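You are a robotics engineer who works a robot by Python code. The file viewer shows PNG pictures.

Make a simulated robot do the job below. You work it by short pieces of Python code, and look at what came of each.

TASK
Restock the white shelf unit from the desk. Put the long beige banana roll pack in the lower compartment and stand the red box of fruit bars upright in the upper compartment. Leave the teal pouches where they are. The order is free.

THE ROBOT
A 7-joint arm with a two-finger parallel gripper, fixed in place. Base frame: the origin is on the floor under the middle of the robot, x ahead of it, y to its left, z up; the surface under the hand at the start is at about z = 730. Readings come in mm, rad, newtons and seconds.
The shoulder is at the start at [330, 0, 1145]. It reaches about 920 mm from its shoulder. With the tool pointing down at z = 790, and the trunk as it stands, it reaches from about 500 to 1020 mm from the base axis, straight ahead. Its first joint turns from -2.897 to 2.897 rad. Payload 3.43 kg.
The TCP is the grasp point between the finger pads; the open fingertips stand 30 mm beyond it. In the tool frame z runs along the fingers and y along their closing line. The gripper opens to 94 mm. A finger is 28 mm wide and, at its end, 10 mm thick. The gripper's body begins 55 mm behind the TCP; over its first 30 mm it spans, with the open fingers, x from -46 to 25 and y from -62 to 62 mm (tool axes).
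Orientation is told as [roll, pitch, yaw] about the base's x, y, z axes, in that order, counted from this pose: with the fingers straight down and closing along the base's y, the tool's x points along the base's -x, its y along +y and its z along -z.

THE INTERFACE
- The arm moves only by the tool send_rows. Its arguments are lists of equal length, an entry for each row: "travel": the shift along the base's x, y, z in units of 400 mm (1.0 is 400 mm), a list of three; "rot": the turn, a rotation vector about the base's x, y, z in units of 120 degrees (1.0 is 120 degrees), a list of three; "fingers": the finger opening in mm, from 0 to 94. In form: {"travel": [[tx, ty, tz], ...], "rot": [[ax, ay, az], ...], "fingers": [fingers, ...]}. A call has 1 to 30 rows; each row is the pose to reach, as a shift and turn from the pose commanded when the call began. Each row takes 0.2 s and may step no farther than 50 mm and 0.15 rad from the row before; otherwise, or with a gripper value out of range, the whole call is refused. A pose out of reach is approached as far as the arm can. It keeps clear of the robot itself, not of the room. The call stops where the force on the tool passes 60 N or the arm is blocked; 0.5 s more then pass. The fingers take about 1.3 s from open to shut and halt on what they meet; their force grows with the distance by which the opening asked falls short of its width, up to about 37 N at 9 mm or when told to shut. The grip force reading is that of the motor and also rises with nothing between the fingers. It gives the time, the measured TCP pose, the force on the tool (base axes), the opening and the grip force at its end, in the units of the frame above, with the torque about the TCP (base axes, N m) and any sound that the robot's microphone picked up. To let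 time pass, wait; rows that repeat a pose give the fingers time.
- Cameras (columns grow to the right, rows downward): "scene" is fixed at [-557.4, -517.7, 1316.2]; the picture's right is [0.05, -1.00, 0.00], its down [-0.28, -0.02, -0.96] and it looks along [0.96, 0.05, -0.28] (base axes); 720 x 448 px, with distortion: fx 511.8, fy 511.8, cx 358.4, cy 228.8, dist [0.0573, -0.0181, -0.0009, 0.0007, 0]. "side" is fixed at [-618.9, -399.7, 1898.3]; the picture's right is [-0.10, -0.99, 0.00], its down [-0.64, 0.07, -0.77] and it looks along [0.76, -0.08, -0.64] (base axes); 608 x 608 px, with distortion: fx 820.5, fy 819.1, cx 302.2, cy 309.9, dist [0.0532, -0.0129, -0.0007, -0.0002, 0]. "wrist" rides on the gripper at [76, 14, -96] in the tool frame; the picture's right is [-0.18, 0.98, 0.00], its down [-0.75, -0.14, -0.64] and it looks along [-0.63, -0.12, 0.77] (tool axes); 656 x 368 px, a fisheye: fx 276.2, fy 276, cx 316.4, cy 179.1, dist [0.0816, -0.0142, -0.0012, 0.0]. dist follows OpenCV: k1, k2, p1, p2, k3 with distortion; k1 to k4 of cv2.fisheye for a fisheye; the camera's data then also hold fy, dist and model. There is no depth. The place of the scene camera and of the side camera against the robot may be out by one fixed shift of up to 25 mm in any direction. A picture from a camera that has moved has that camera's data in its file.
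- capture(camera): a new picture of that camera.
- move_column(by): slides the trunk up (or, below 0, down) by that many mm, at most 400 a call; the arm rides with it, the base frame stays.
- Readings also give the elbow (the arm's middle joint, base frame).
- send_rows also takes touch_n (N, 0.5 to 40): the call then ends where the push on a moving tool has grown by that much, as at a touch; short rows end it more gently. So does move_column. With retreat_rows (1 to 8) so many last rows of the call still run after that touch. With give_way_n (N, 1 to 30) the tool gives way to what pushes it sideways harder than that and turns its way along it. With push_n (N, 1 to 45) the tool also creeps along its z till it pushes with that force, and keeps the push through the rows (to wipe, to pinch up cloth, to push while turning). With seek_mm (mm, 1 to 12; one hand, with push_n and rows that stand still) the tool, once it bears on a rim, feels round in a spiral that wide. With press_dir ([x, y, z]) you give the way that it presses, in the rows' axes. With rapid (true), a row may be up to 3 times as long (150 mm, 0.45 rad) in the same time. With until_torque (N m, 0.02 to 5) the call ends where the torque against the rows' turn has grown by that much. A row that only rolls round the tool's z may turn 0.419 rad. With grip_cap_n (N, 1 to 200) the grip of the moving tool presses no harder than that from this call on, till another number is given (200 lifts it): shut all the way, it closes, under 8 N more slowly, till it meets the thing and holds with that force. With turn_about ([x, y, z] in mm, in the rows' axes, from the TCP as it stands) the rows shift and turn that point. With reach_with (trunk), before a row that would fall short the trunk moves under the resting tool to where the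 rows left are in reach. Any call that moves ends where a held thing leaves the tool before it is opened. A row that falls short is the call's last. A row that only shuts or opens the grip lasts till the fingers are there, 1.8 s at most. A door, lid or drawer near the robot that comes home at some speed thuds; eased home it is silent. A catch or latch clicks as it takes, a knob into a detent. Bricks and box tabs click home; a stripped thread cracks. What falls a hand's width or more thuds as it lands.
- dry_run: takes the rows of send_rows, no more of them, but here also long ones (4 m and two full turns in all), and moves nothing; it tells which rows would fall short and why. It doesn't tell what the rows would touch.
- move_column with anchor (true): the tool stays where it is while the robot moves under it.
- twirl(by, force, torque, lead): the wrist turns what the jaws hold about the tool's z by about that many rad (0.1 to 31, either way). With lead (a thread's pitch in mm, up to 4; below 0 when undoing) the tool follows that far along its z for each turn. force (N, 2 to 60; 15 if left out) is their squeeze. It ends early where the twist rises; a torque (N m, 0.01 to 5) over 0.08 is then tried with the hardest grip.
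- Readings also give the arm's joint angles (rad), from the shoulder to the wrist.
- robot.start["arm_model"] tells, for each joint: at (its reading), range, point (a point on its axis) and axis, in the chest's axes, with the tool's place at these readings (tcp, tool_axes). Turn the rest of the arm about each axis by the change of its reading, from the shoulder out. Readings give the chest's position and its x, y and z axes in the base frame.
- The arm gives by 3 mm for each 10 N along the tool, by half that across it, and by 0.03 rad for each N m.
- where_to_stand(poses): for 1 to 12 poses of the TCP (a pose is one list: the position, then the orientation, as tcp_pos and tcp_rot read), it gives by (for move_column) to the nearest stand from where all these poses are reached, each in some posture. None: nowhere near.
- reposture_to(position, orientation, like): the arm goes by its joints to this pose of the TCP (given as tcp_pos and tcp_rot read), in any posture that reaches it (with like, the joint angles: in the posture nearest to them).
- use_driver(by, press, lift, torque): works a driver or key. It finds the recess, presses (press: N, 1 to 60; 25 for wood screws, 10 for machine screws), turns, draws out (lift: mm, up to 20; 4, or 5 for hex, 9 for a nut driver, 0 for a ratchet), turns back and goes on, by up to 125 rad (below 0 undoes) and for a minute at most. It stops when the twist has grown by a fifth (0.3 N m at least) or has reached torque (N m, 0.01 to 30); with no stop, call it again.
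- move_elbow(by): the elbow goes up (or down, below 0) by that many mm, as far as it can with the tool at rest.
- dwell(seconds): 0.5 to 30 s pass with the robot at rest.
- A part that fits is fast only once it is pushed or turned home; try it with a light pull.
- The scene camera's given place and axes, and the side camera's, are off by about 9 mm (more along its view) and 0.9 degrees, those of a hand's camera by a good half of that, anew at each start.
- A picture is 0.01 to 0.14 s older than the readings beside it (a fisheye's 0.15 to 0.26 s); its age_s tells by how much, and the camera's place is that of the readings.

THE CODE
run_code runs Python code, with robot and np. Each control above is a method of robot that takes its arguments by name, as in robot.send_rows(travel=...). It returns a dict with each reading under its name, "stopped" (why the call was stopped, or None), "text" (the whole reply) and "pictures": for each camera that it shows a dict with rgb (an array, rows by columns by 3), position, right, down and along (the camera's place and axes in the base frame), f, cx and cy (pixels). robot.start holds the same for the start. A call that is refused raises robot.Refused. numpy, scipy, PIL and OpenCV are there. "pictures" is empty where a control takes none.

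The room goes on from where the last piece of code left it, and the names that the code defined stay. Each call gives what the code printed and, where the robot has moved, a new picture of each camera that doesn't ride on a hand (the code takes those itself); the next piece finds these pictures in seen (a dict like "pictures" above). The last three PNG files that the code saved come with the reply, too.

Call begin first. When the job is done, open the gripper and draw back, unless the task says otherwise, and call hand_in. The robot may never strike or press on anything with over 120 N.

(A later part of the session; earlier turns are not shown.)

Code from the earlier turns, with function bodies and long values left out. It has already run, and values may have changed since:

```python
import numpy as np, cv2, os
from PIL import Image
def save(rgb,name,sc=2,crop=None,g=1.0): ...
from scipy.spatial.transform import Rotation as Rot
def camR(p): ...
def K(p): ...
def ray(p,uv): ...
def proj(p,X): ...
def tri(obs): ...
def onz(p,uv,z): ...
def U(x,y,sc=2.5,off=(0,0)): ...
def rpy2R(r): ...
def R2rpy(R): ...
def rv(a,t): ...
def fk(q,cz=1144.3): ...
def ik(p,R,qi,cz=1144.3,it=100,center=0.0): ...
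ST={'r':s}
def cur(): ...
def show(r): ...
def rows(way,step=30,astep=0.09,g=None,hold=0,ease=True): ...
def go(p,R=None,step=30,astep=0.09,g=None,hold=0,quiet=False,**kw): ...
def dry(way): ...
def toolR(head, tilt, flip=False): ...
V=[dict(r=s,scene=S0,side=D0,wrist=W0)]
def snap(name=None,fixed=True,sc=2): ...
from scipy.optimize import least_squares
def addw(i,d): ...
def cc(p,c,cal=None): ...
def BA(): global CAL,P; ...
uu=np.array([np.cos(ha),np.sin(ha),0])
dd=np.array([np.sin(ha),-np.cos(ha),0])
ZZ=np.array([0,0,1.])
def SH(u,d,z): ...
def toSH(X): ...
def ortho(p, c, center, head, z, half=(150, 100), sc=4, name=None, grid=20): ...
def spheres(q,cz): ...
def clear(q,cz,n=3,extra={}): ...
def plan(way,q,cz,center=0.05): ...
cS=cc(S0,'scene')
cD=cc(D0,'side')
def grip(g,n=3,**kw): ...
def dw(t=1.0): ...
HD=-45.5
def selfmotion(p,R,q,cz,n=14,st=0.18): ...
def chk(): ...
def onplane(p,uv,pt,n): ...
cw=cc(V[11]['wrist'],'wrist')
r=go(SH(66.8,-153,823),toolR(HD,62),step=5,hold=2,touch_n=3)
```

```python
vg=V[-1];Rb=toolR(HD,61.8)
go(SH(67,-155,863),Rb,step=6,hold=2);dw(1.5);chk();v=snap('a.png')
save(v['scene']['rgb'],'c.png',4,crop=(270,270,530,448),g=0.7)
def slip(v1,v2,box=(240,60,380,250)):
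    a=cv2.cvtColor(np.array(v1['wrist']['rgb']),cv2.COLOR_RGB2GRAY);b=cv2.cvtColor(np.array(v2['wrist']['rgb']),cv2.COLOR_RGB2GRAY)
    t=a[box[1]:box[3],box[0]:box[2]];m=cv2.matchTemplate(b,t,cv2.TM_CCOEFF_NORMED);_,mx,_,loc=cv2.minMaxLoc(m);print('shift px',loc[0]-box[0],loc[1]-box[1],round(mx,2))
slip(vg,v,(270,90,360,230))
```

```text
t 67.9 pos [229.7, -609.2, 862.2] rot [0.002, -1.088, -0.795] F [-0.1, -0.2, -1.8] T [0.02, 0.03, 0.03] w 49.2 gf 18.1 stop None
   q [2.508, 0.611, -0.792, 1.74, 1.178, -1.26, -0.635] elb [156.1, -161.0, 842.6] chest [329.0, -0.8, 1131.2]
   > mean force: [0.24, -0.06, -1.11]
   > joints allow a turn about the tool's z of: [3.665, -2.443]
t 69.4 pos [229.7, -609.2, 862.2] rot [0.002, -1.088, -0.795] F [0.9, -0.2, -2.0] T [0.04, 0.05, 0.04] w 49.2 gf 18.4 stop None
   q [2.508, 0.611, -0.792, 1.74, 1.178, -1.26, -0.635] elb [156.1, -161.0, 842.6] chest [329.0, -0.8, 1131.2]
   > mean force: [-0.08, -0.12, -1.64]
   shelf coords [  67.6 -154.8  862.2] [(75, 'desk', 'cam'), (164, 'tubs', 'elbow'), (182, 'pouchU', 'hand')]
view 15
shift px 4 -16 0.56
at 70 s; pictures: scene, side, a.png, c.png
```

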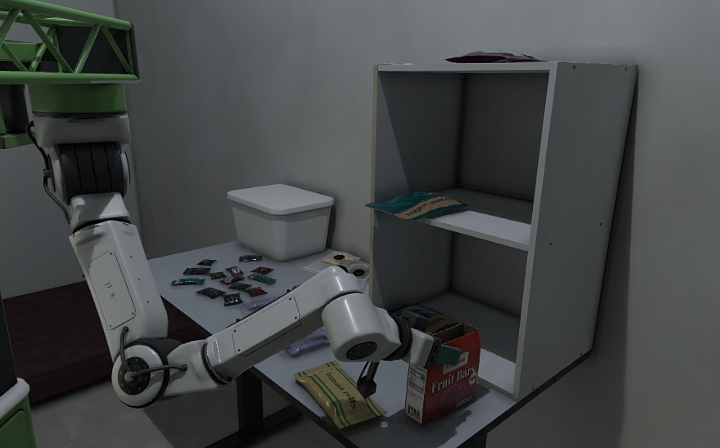

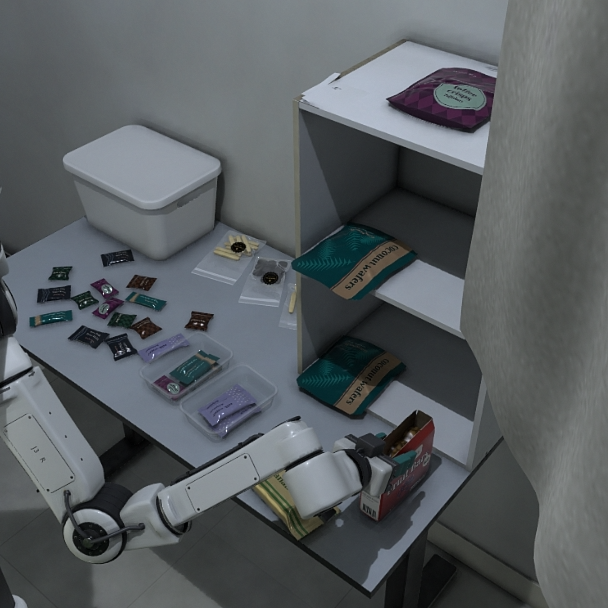

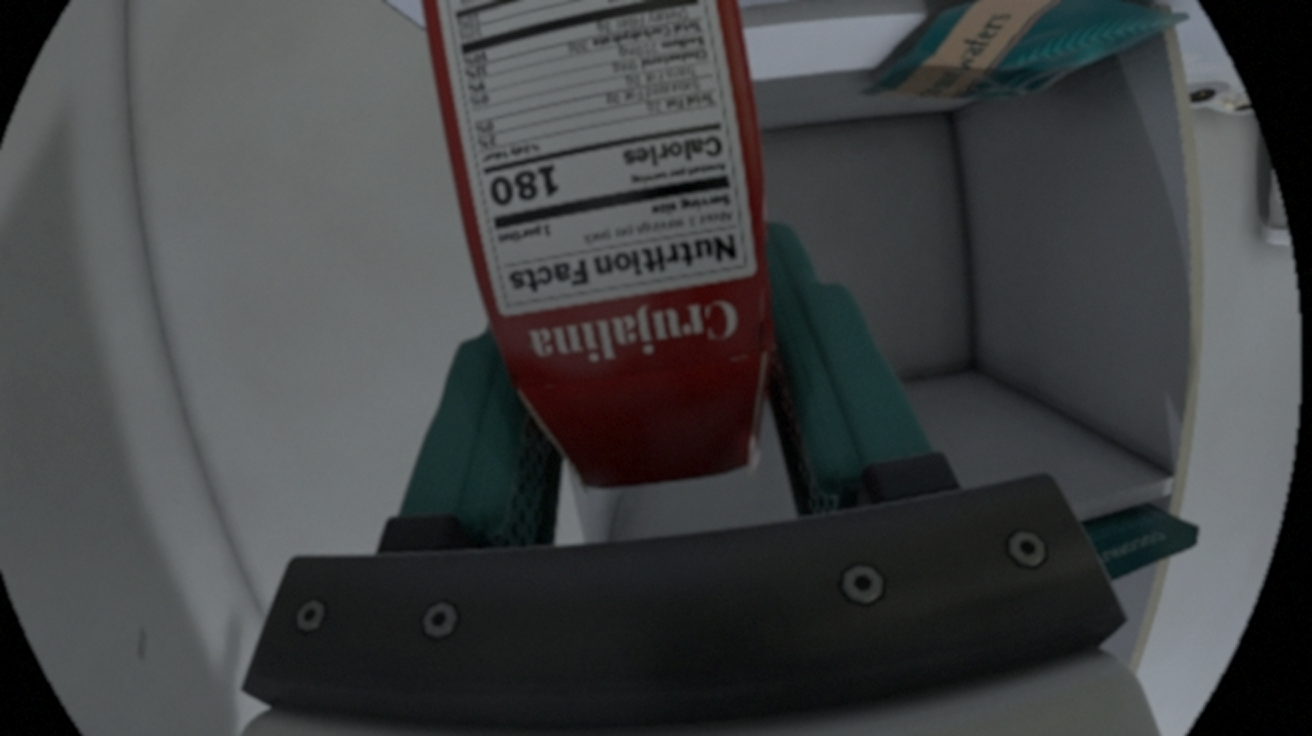

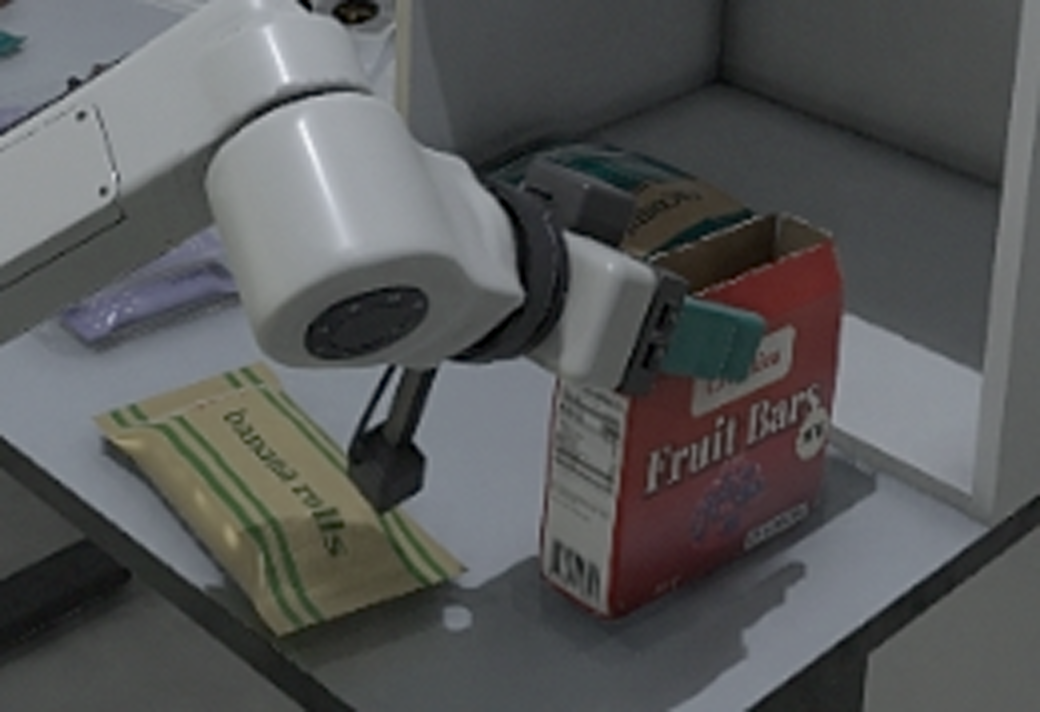

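```python
v1=V[-1];dw(2);v2=snap('a.png');slip(v1,v2,(260,20,360,170))
c1=cc(vg['wrist'],'wrist');c2=cc(v2['wrist'],'wrist')
pairs=[((541,490),(503,316)),((772,457),(757,275)),((538,414),(494,222)),((754,381),(729,182)),((508,249),(462,48)),((502,215),(456,14)),((556,382),(515,188)),((718,352),(672,153))]
X=np.array([onplane(c1,U(*a,2),SH(0,-182,0),dd) for a,b in pairs]);uv2=np.array([U(*b,2) for a,b in pairs]);print(toSH(X))
C=SH(66.5,-110,795)
def res(x): return (proj(c2,(X-C)@Rot.from_rotvec(x[3]*uu+x[4]*dd+x[5]*ZZ).as_matrix().T+C+x[0]*uu+x[1]*dd+x[2]*ZZ)-uv2).ravel()
so=least_squares(res,np.zeros(6));print(so.x[:3],np.degrees(so.x[3:]),np.abs(so.fun).max())
Image.fromarray(np.hstack([cv2.resize(np.array(v['side']['rgb'])[390:550,300:470],None,fx=4,fy=4,interpolation=cv2.INTER_CUBIC) for v in (vg,v2)])).save('b.png')
Image.fromarray(np.hstack([cv2.resize((255*(np.array(v['scene']['rgb'])[300:448,370:510]/255.)**0.7).astype(np.uint8),None,fx=5,fy=5,interpolation=cv2.INTER_CUBIC) for v in (vg,v2)])).save('c.png')
```

```text
t 71.9 pos [229.7, -609.2, 862.2] rot [0.002, -1.088, -0.795] F [0.0, 0.0, -1.5] T [0.01, 0.02, 0.03] w 49.2 gf 17.8 stop None
   q [2.508, 0.611, -0.792, 1.74, 1.18, -1.258, -0.637] elb [156.1, -161.0, 842.6] chest [329.0, -0.8, 1131.2]
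   > mean force: [0.03, -0.06, -1.63]
view 16
shift px 0 0 0.99
[[  47.23 -182.    839.32]
 [  86.89 -182.    838.45]
 [  49.75 -182.    825.65]
 [  85.37 -182.    825.15]
 [  50.32 -182.    798.28]
 [  50.36 -182.    792.81]
 [  53.9  -182.    820.7 ]
 [  80.35 -182.    819.67]]
[ 17.28 -14.26  -0.79] [ 7.04  0.67 14.24] 5.243800814801602
at 72 s; pictures: scene, side, a.png, b.png, c.png
```

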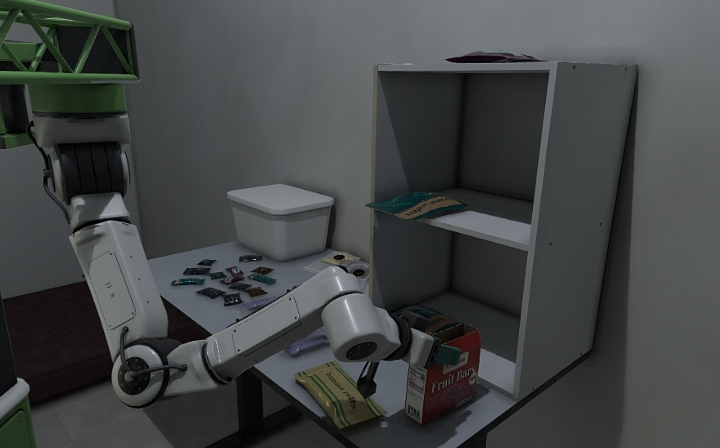

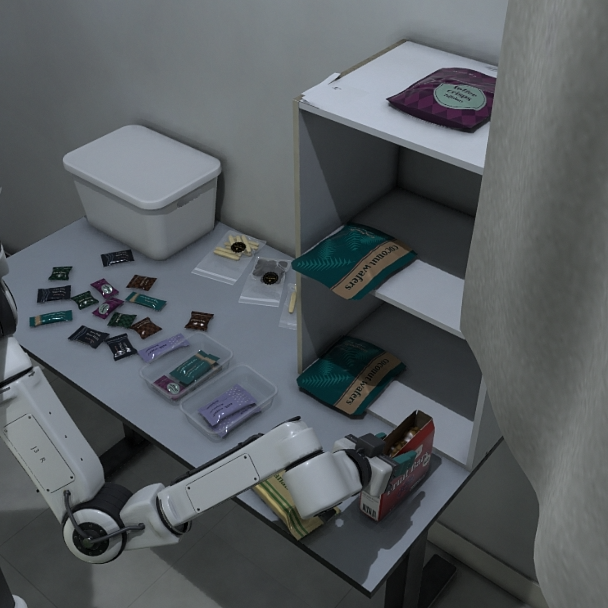

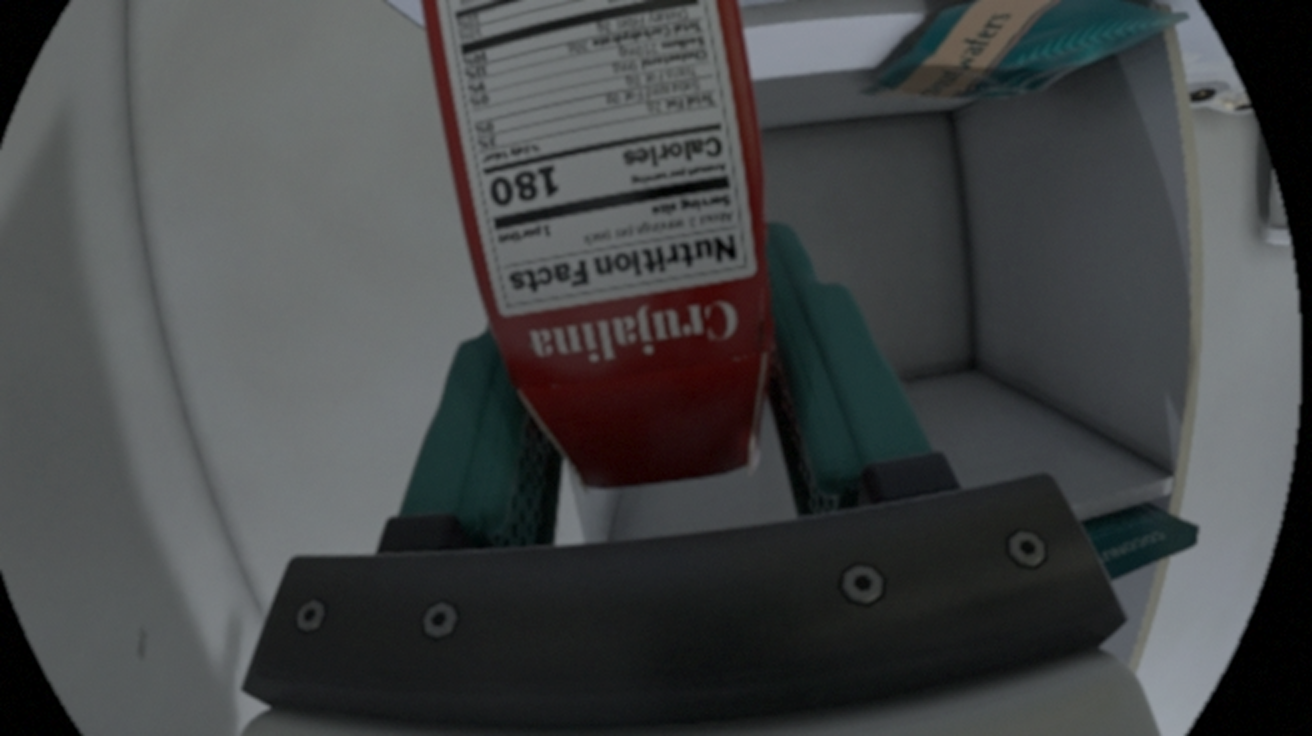

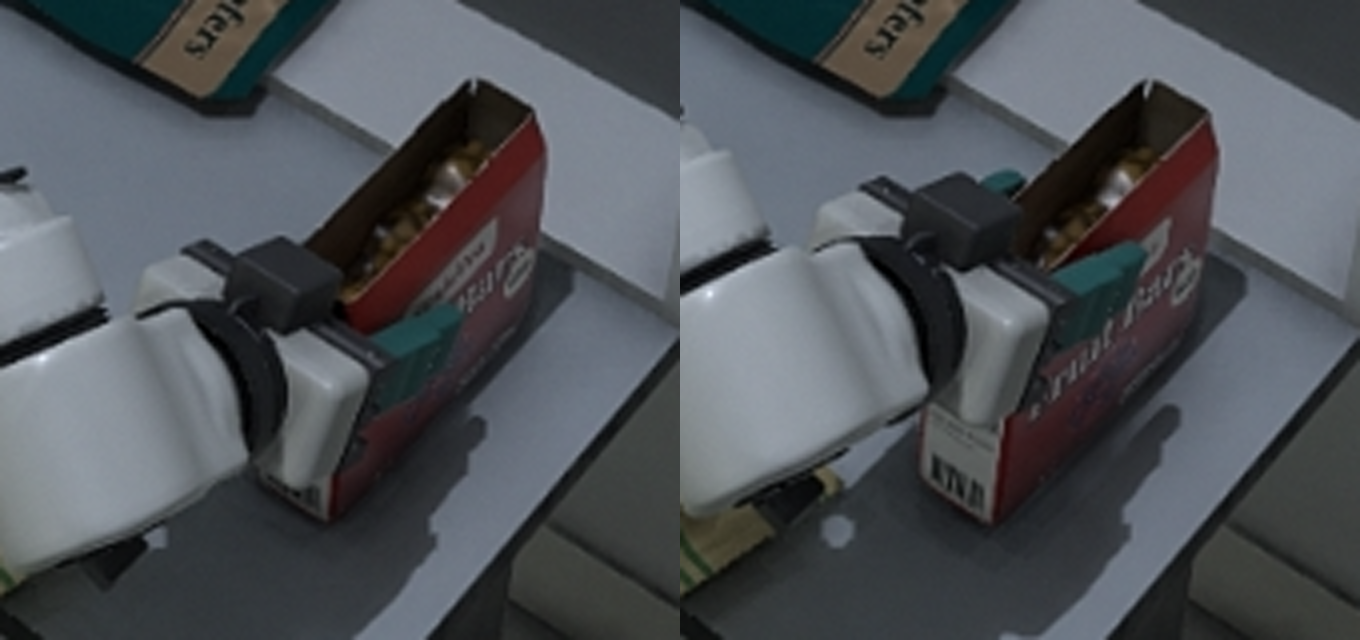

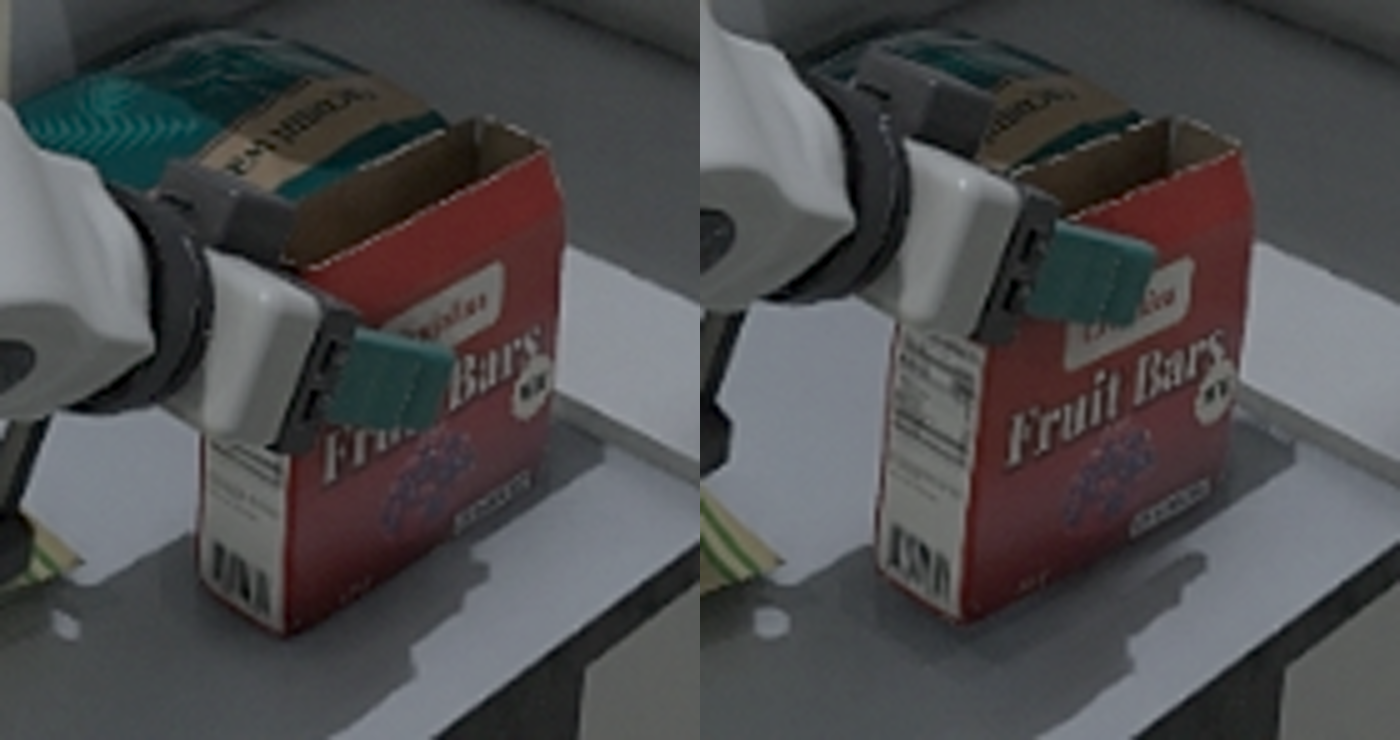

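```python
sc_=lambda x,y:U(x,y,5,(370,300));sd_=lambda x,y:U(x,y,4,(300,390))
ob=[((287,636),(262,627),(330,522),(313,527)),((478,117),(471,116),(473,80),(468,81)),((550,148),(540,147),(533,108),(528,111)),((532,390),(517,396),(517,272),(506,279))]
Xb=np.array([tri([(cS,sc_(*a)),(cD,sd_(*c))])[0] for a,b,c,d in ob]);print(toSH(Xb))
def mv(X,x): return (X-C)@Rot.from_rotvec(x[2]*uu).as_matrix().T+C+x[0]*dd+x[1]*ZZ+x[3]*uu
def res(x):
    Y=mv(Xb,x)
    return np.r_[((proj(cS,Y)-proj(cS,Xb))-np.array([np.subtract(sc_(*o[1]),sc_(*o[0])) for o in ob])).ravel(),((proj(cD,Y)-proj(cD,Xb))-np.array([np.subtract(sd_(*o[3]),sd_(*o[2])) for o in ob])).ravel(),0.2*(proj(c2,mv(X,x))-uv2).ravel()]
so=least_squares(res,np.zeros(4));print(so.x,np.degrees(so.x[2]),so.fun)
print('bottom corners',toSH(mv(np.array([SH(66,-182,731),SH(66,-38,731)]),so.x)))
```

```text
[[  49.49 -182.4   734.78]
 [  82.46  -46.9   870.3 ]
 [  55.73  -40.55  866.35]
 [  47.37  -51.11  775.79]]
[-7.55  4.31  0.05  0.46] 2.668454747934986 [ 0.98  0.29 -0.13  0.13  0.41  0.32  0.06 -0.39  0.67 -0.16 -0.28  0.49 -0.34  0.19 -0.11  0.49 -0.66  0.34 -0.12 -0.37 -0.11  0.63  0.3  -0.09
  0.17  0.23  0.25  0.27 -0.24  0.18  1.87 -0.46]
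bottom corners [[  66.46 -192.45  738.73]
 [  66.46  -48.6   732.02]]
at 72 s; pictures: none, as the robot has not moved
```

```python
p,R=cur()
go(p+[0,0,-4],R,step=1,hold=1,touch_n=5);dw(1)
v=snap('a.png')
grip(54,2);grip(72,2);dw(0.5)
v=snap('b.png')
save(v['scene']['rgb'],'c.png',5,crop=(370,300,510,448),g=0.7)
```

```text
t 73.6 pos [228.7, -608.8, 858.4] rot [0.001, -1.09, -0.795] F [-0.2, 0.4, 0.3] T [-0.05, -0.01, -0.03] w 49.2 gf 17.8 stop None
   q [2.51, 0.602, -0.792, 1.737, 1.178, -1.257, -0.648] elb [157.1, -162.4, 844.7] chest [329.0, -0.8, 1131.2]
   > joints allow a turn about the tool's z of: [3.665, -2.443]
t 74.6 pos [228.9, -608.8, 858.4] rot [0.002, -1.089, -0.794] F [0.0, 0.5, -0.8] T [-0.02, -0.02, -0.02] w 49.2 gf 18.1 stop None
   q [2.51, 0.602, -0.792, 1.737, 1.178, -1.257, -0.648] elb [157.1, -162.4, 844.7] chest [329.0, -0.8, 1131.2]
   > mean force: [-0.16, 0.32, -0.17]
view 17
t 76.1 pos [229.0, -608.9, 858.0] rot [0.002, -1.089, -0.794] F [0.2, -0.1, 0.1] T [0.01, 0.02, 0.0] w 53.8 gf 0.1 stop None
   q [2.51, 0.602, -0.792, 1.735, 1.178, -1.255, -0.649] elb [158.1, -161.1, 841.6] chest [329.0, -0.8, 1131.2]
   > mean force: [-0.08, 0.21, 0.08]
   > joints allow a turn about the tool's z of: [3.665, -2.443]
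t 77.3 pos [228.7, -609.4, 857.7] rot [0.0, -1.089, -0.796] F [0.3, 0.8, -0.6] T [0.03, -0.03, 0.01] w 71.9 gf 0.0 stop None
   q [2.51, 0.602, -0.792, 1.735, 1.178, -1.255, -0.649] elb [158.1, -161.1, 841.6] chest [329.0, -0.8, 1131.2]
   > mean force: [-0.04, 0.04, -0.09]
   > joints allow a turn about the tool's z of: [3.665, -2.443]
t 77.8 pos [228.7, -609.5, 857.8] rot [0.001, -1.089, -0.795] F [-0.2, -0.3, -0.6] T [0.01, -0.03, 0.01] w 71.9 gf 0.0 stop None
   q [2.51, 0.602, -0.792, 1.735, 1.178, -1.255, -0.649] elb [158.1, -161.1, 841.6] chest [329.0, -0.8, 1131.2]
   > mean force: [0.32, -0.37, -0.04]
view 18
at 78 s; pictures: scene, side, a.png, b.png, c.png
```

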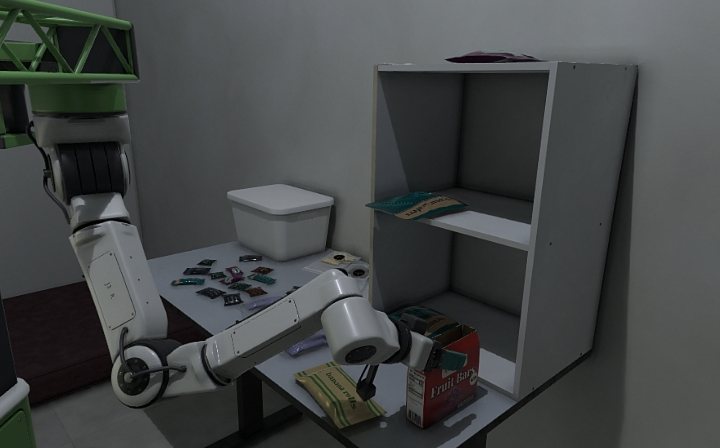

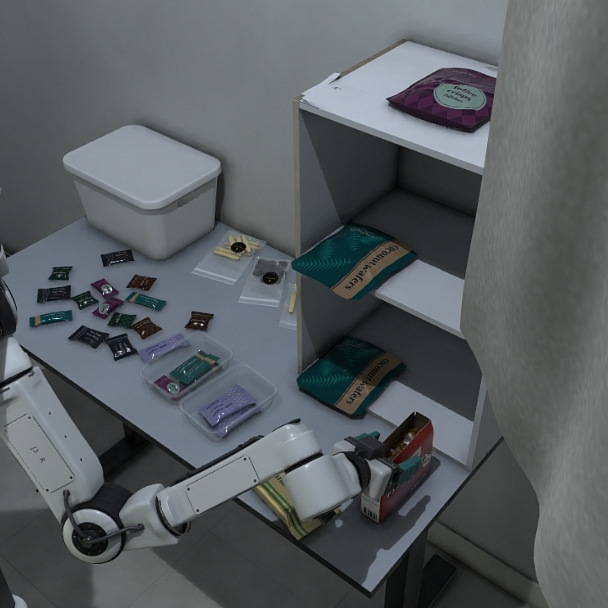

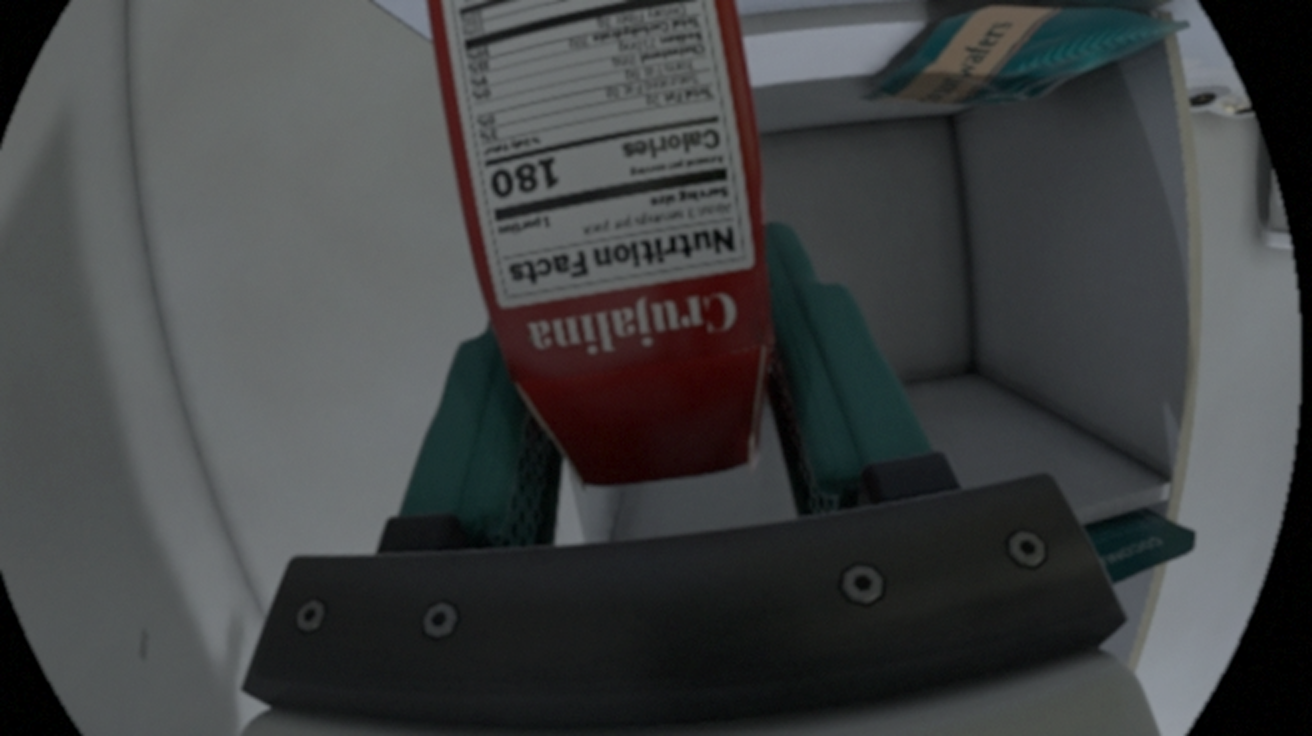

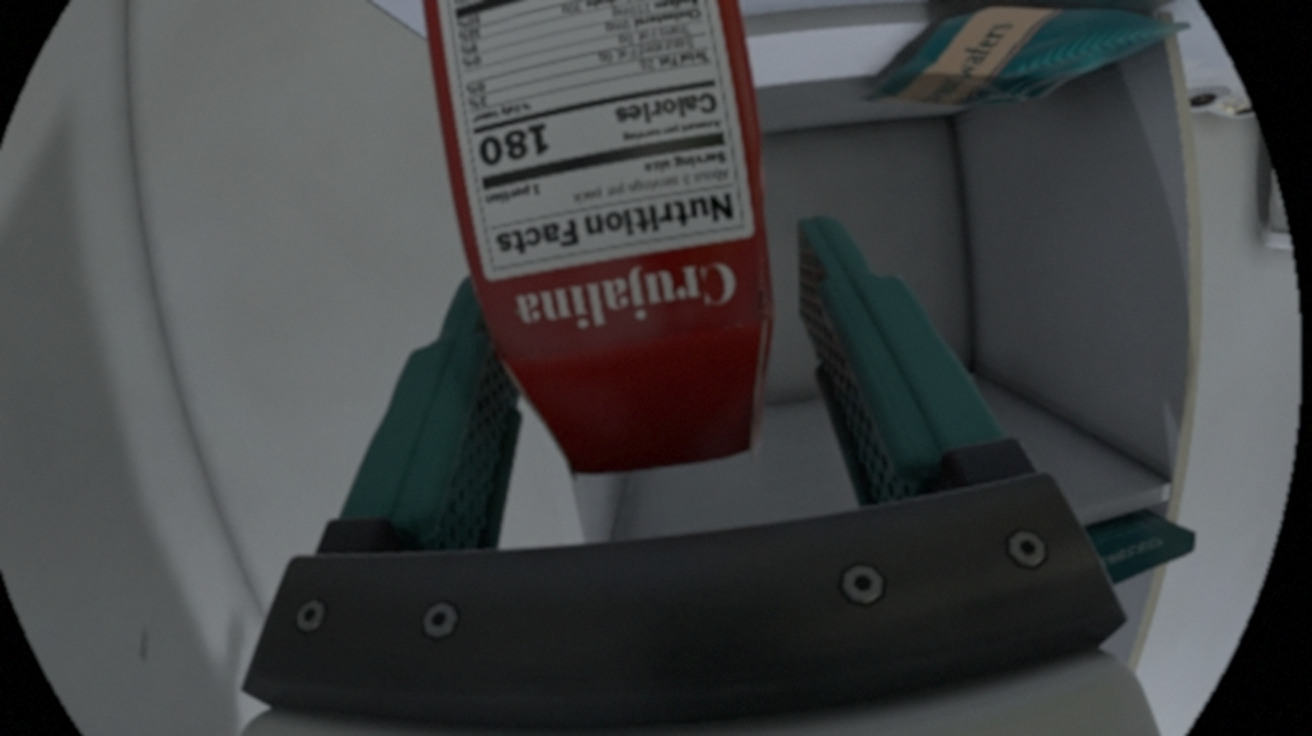

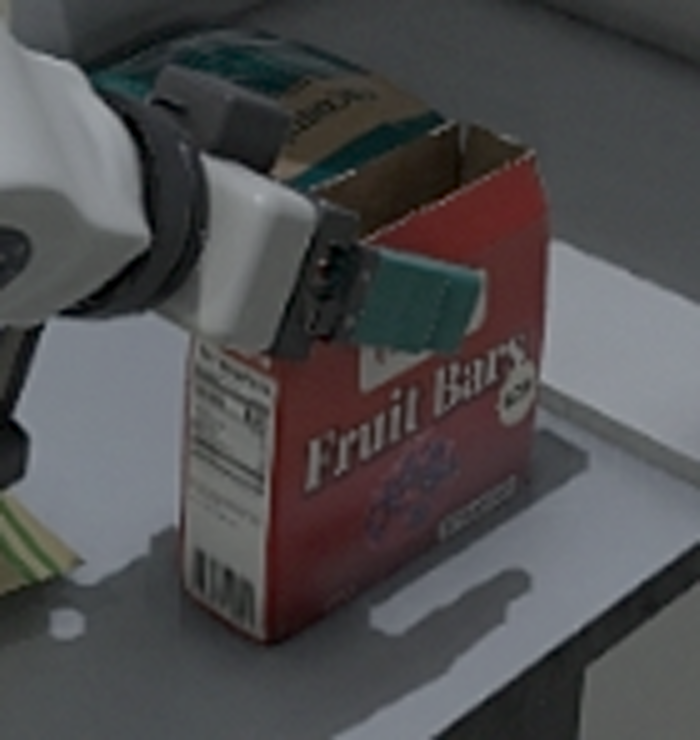

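```python
c3=cc(V[-1]['wrist'],'wrist')
uv3=np.array([U(*b,2) for b in [(490,280),(755,236),(483,185),(724,138),(456,8),(503,148),(667,112)]]);X3=X[[0,1,2,3,4,6,7]]
so=least_squares(lambda x:(proj(c3,X3+x[0]*uu+x[1]*dd+x[2]*ZZ)-uv3).ravel(),np.zeros(3));print(so.x,so.fun)
for uv in [(574,474),(749,451)]:print('top',toSH(onplane(c3,U(*uv,2),SH(0,-177+so.x[1],0),dd)))
Rb=toolR(HD,70)
go(SH(66.5,-160,829),Rb,step=5,astep=0.03,hold=2,g=74,touch_n=3);chk()
v=snap('a.png')
save(v['scene']['rgb'],'c.png',5,crop=(330,300,510,448),g=0.7)
save(v['side']['rgb'],'b.png',5,crop=(270,390,470,560),g=0.8)
```

```text
[-0.23 -7.08 -3.87] [-3.32  0.69 -3.23 -3.01 -0.57  1.59 -0.43  0.19  0.92  3.46 -0.31  0.67  7.1  -2.94]
top [  53.43 -184.08  869.85]
top [  82.9  -184.08  869.62]
t 80.1 pos [225.8, -605.7, 830.8] rot [-0.004, -1.215, -0.79] F [0.3, -0.8, 0.5] T [-0.04, -0.01, 0.0] w 74.3 gf 0.0 stop None
   q [2.534, 0.536, -0.775, 1.679, 1.279, -1.164, -0.812] elb [171.7, -142.2, 825.4] chest [329.7, -1.6, 1131.2]
   > mean force: [0.07, -0.09, 0.06]
   > joints allow a turn about the tool's z of: [3.84, -2.094]
   shelf coords [  67.3 -160.   830.8] [(27, 'desk', 'cam'), (162, 'tubs', 'elbow'), (179, 'pouchL', 'hand')]
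view 19
at 81 s; pictures: scene, side, a.png, c.png, b.png
```

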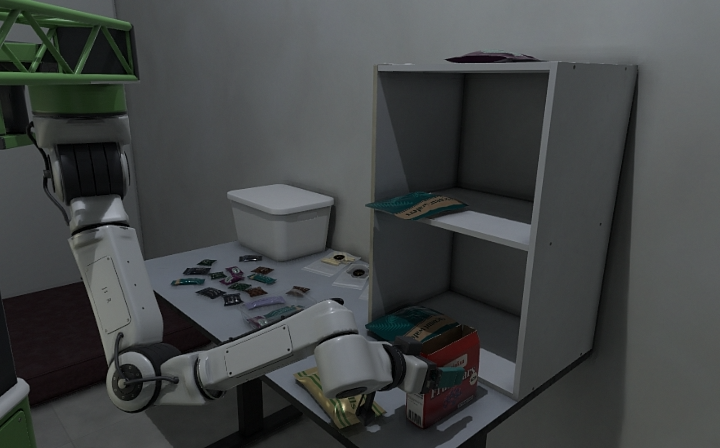

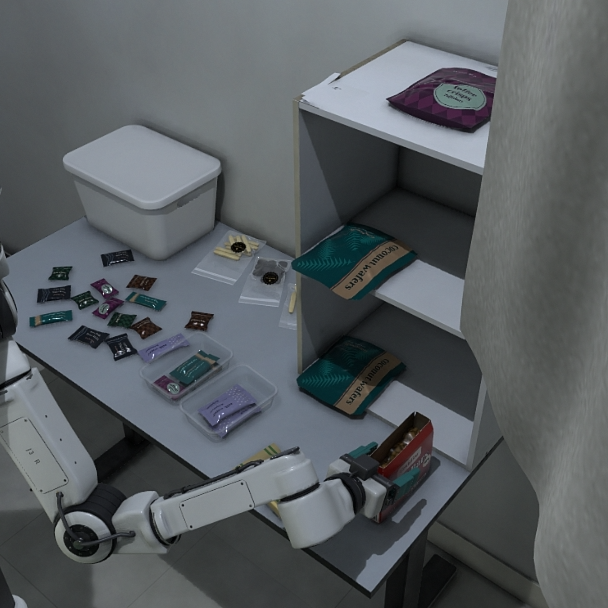

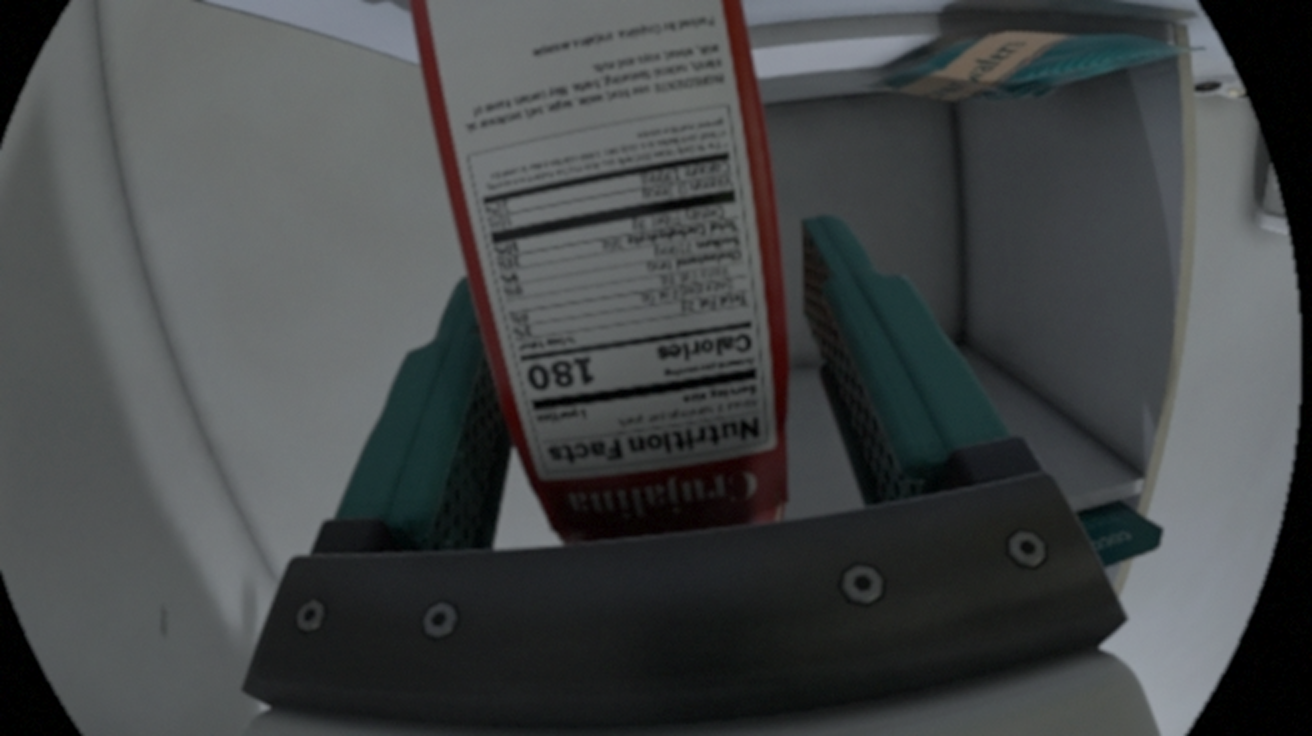

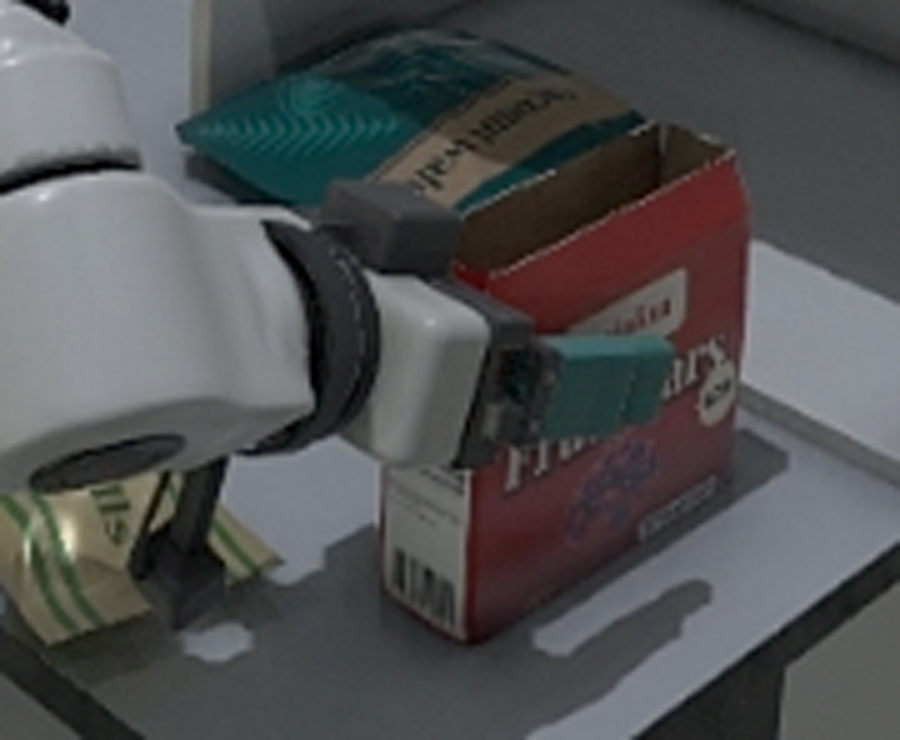

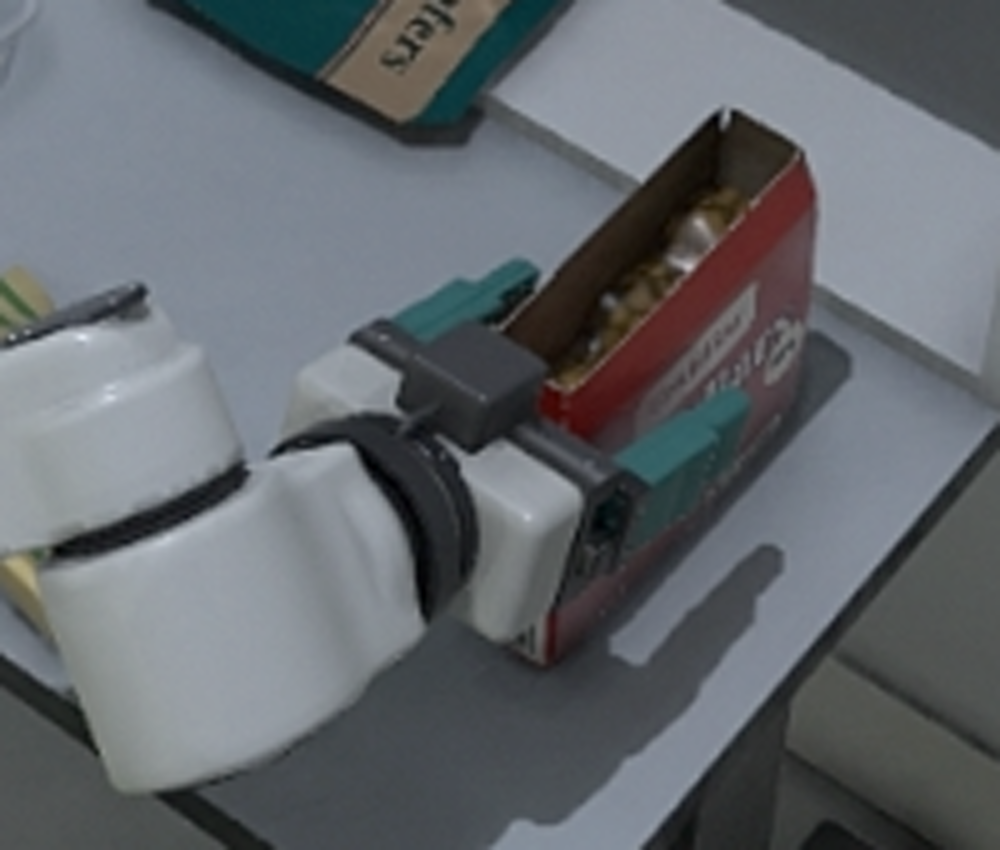

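```python
r=go(SH(67,-149,830),Rb,step=2,hold=2,touch_n=1.8);chk()
grip(56,2);grip(0,5,grip_cap_n=28);dw(1.5);vg=snap('a.png');pg=cur()[0].copy()
for i in range(3):
    p,R=cur();go(p+[0,0,4],R,step=1.5,hold=1,quiet=True);dw(1);v=snap('b.png');slip(vg,v,(260,90,370,230))
```

```text
t 82.4 pos [232.6, -613.8, 827.7] rot [-0.002, -1.228, -0.792] F [0.2, 0.6, 0.1] T [-0.03, -0.01, 0.0] w 74.3 gf 0.1 stop None
   q [2.508, 0.541, -0.768, 1.658, 1.285, -1.138, -0.819] elb [173.2, -147.7, 827.4] chest [329.8, -1.6, 1131.2]
   > mean force: [0.2, 0.2, -0.03]
   > joints allow a turn about the tool's z of: [3.84, -2.094]
   shelf coords [  66.4 -149.5  827.7] [(24, 'desk', 'cam'), (157, 'tubs', 'elbow'), (170, 'pouchL', 'hand')]
t 83.8 pos [232.6, -614.1, 827.4] rot [-0.002, -1.228, -0.792] F [0.3, 0.0, -0.5] T [0.02, 0.0, 0.01] w 56.4 gf 0.1 stop None
   q [2.506, 0.541, -0.768, 1.656, 1.283, -1.138, -0.82] elb [173.2, -147.7, 827.4] chest [329.7, -1.6, 1131.2]
   > mean force: [-0.06, 0.23, 0.03]
   > joints allow a turn about the tool's z of: [3.84, -2.094]
t 85.4 pos [232.9, -614.2, 828.0] rot [0.001, -1.226, -0.796] F [-0.3, -0.3, 0.0] T [0.03, 0.04, -0.03] w 48.8 gf 24.1 stop None
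   q [2.506, 0.543, -0.768, 1.658, 1.281, -1.14, -0.815] elb [173.2, -147.7, 827.4] chest [329.7, -1.6, 1131.2]
   > mean force: [0.06, -0.07, -0.08]
   > joints allow a turn about the tool's z of: [3.84, -2.094]
t 86.9 pos [232.9, -614.2, 827.9] rot [0.001, -1.226, -0.796] F [-0.7, 0.1, 0.6] T [0.04, 0.03, -0.04] w 48.8 gf 23.8 stop None
   q [2.506, 0.543, -0.768, 1.656, 1.281, -1.14, -0.815] elb [173.2, -147.7, 827.4] chest [329.7, -1.6, 1131.2]
   > mean force: [-0.07, -0.04, 0.2]
view 20
t 89.3 pos [232.8, -614.6, 830.6] rot [0.001, -1.226, -0.796] F [0.3, 0.4, -1.0] T [0.03, 0.04, -0.01] w 48.8 gf 24.0 stop None
   q [2.505, 0.546, -0.766, 1.66, 1.281, -1.143, -0.81] elb [170.3, -148.9, 827.6] chest [329.7, -1.6, 1131.2]
   > mean force: [0.1, -0.05, -1.76]
view 21
shift px 0 0 1.0
t 91.8 pos [233.6, -614.7, 837.0] rot [0.001, -1.226, -0.796] F [0.1, 0.1, -2.2] T [0.01, 0.05, 0.02] w 48.8 gf 23.7 stop None
   q [2.506, 0.548, -0.763, 1.672, 1.278, -1.148, -0.798] elb [171.3, -145.0, 829.2] chest [329.7, -1.6, 1131.2]
   > mean force: [0.0, -0.1, -1.62]
view 22
shift px 0 0 1.0
t 94.2 pos [233.4, -615.5, 841.0] rot [0.001, -1.226, -0.796] F [0.6, 0.0, -0.6] T [0.02, 0.05, 0.0] w 48.8 gf 24.1 stop None
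   q [2.505, 0.552, -0.761, 1.679, 1.276, -1.154, -0.785] elb [167.4, -150.9, 830.5] chest [329.7, -1.6, 1131.2]
   > mean force: [0.19, 0.11, -1.7]
view 23
shift px 0 0 1.0
at 95 s; pictures: scene, side, a.png, b.png
```

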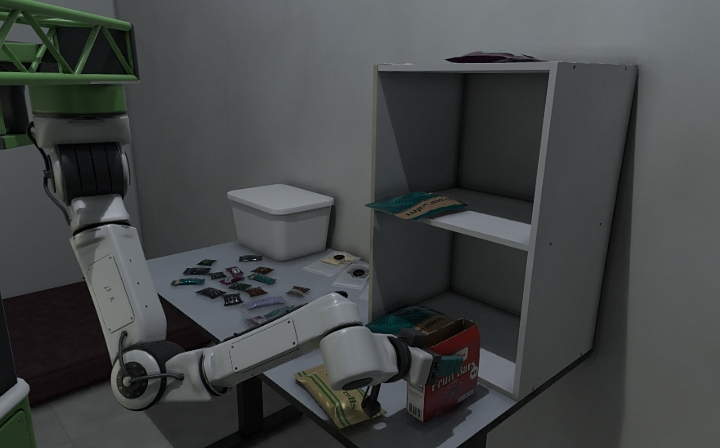

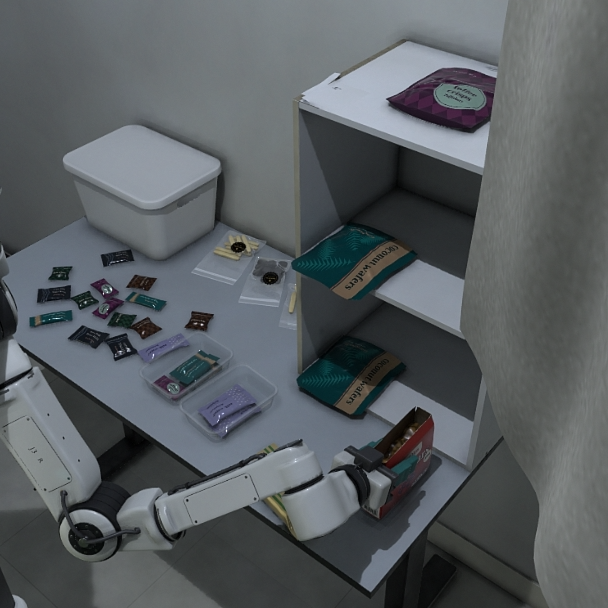

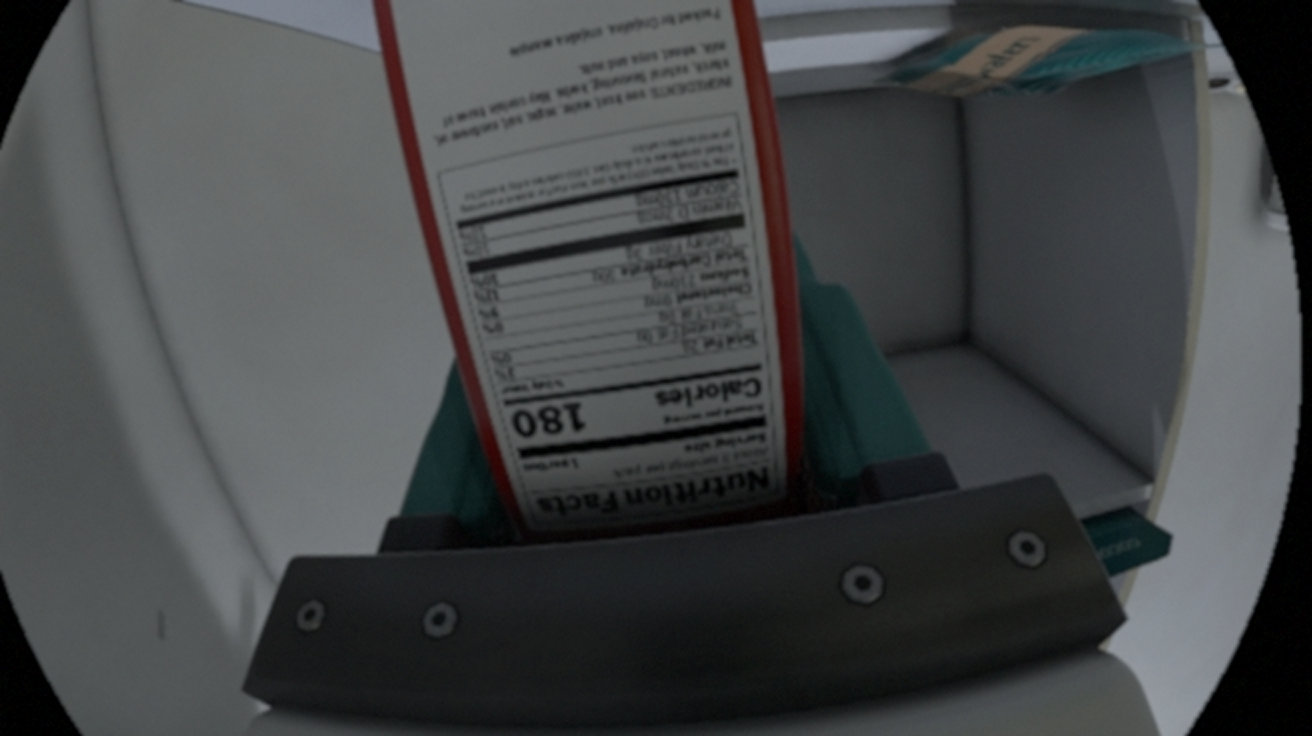

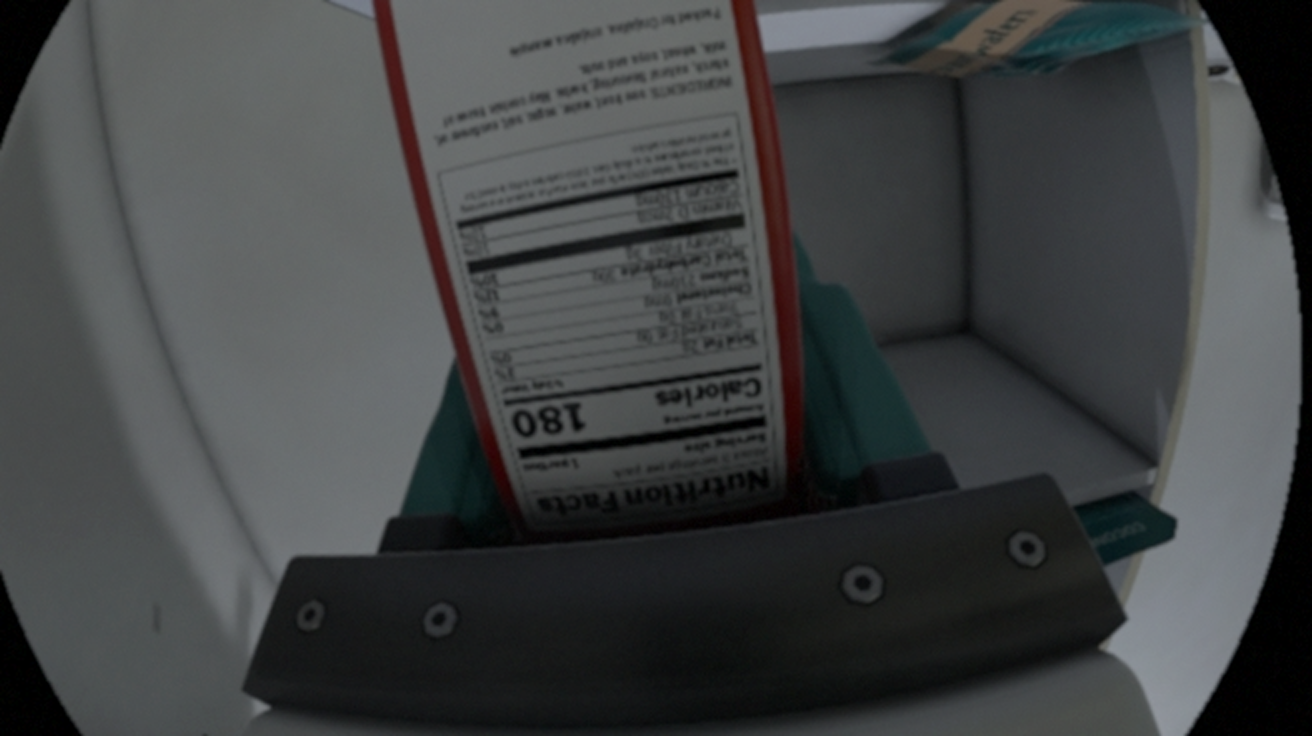

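```python
Rb=rpy2R([0.001,-1.226,-0.796])
p,R=cur()
r=robot.send_rows(**rows([(p+[0,0,15],R),(p,R),(p+[0,0,15],R),(p,R)],step=16,hold=2));ST['r']=r;show(r)
dw(3);v=snap('b.png');slip(vg,v,(260,90,370,230))
qn=np.array(ST['r']['joint angles'])
qq=plan([(SH(80,-160,950),Rb),(SH(100,-165,1158),Rb),(SH(100,95,1158),Rb),(SH(100,95,1131),Rb)],qn,1131,center=0)
dry([(SH(80,-160,950),Rb),(SH(100,-165,1158),Rb),(SH(100,95,1158),Rb),(SH(100,95,1131),Rb)])
```

```text
t 96.0 pos [233.8, -614.5, 839.9] rot [0.004, -1.223, -0.799] F [0.4, -0.7, -1.3] T [0.03, 0.03, -0.01] w 48.8 gf 23.8 stop None
   q [2.508, 0.552, -0.77, 1.679, 1.276, -1.147, -0.785] elb [172.4, -150.1, 832.0] chest [331.3, 0.7, 1132.0]
   > mean force: [-0.11, -0.12, -1.92]
   > joints allow a turn about the tool's z of: [3.84, -2.269]
t 99.0 pos [233.7, -614.5, 840.1] rot [0.002, -1.223, -0.796] F [-0.1, -0.2, -0.7] T [0.02, 0.05, -0.02] w 48.8 gf 24.2 stop None
   q [2.508, 0.552, -0.77, 1.679, 1.276, -1.147, -0.785] elb [172.4, -150.1, 832.0] chest [331.3, 0.7, 1132.0]
   > mean force: [-0.03, -0.06, -1.4]
view 24
shift px 0 0 1.0
[  80. -160.  950.] q [ 2.53  0.64 -0.74  1.89  1.26 -1.26 -0.52] err 0.0 0.0 elb [ 145. -162.  851.] [(145, 'desk', 'cam'), (158, 'pouchU', 'hand'), (175, 'tubs', 'elbow')] worst (49, 'desk', 'cam')
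[ 100. -165. 1158.] q [ 2.47  1.01 -0.61  1.99  1.37 -1.37 -0.1 ] err 0.0 0.0 elb [  86. -225.  961.] [(190, 'pouchU', 'hand'), (209, 'wallR', 'hand'), (225, 'top', 'hand')] worst (154, 'pouchU', 'hand')
[ 100.   95. 1158.] q [ 1.96  1.27 -0.73  1.35  1.15 -1.04 -0.16] err 0.0 0.0 elb [ 215. -345. 1046.] [(33, 'wallR', 'hand'), (57, 'mid', 'cam'), (61, 'top', 'wrist')] worst (33, 'wallR', 'hand')
[ 100.   95. 1131.] q [ 1.97  1.22 -0.74  1.37  1.14 -1.02 -0.18] err 0.0 0.0 elb [ 215. -340. 1028.] [(32, 'mid', 'cam'), (33, 'wallR', 'hand'), (61, 'pouchU', 'cam')] worst (32, 'mid', 'cam')
every row is in reach
at 100 s; pictures: scene, side, b.png
```

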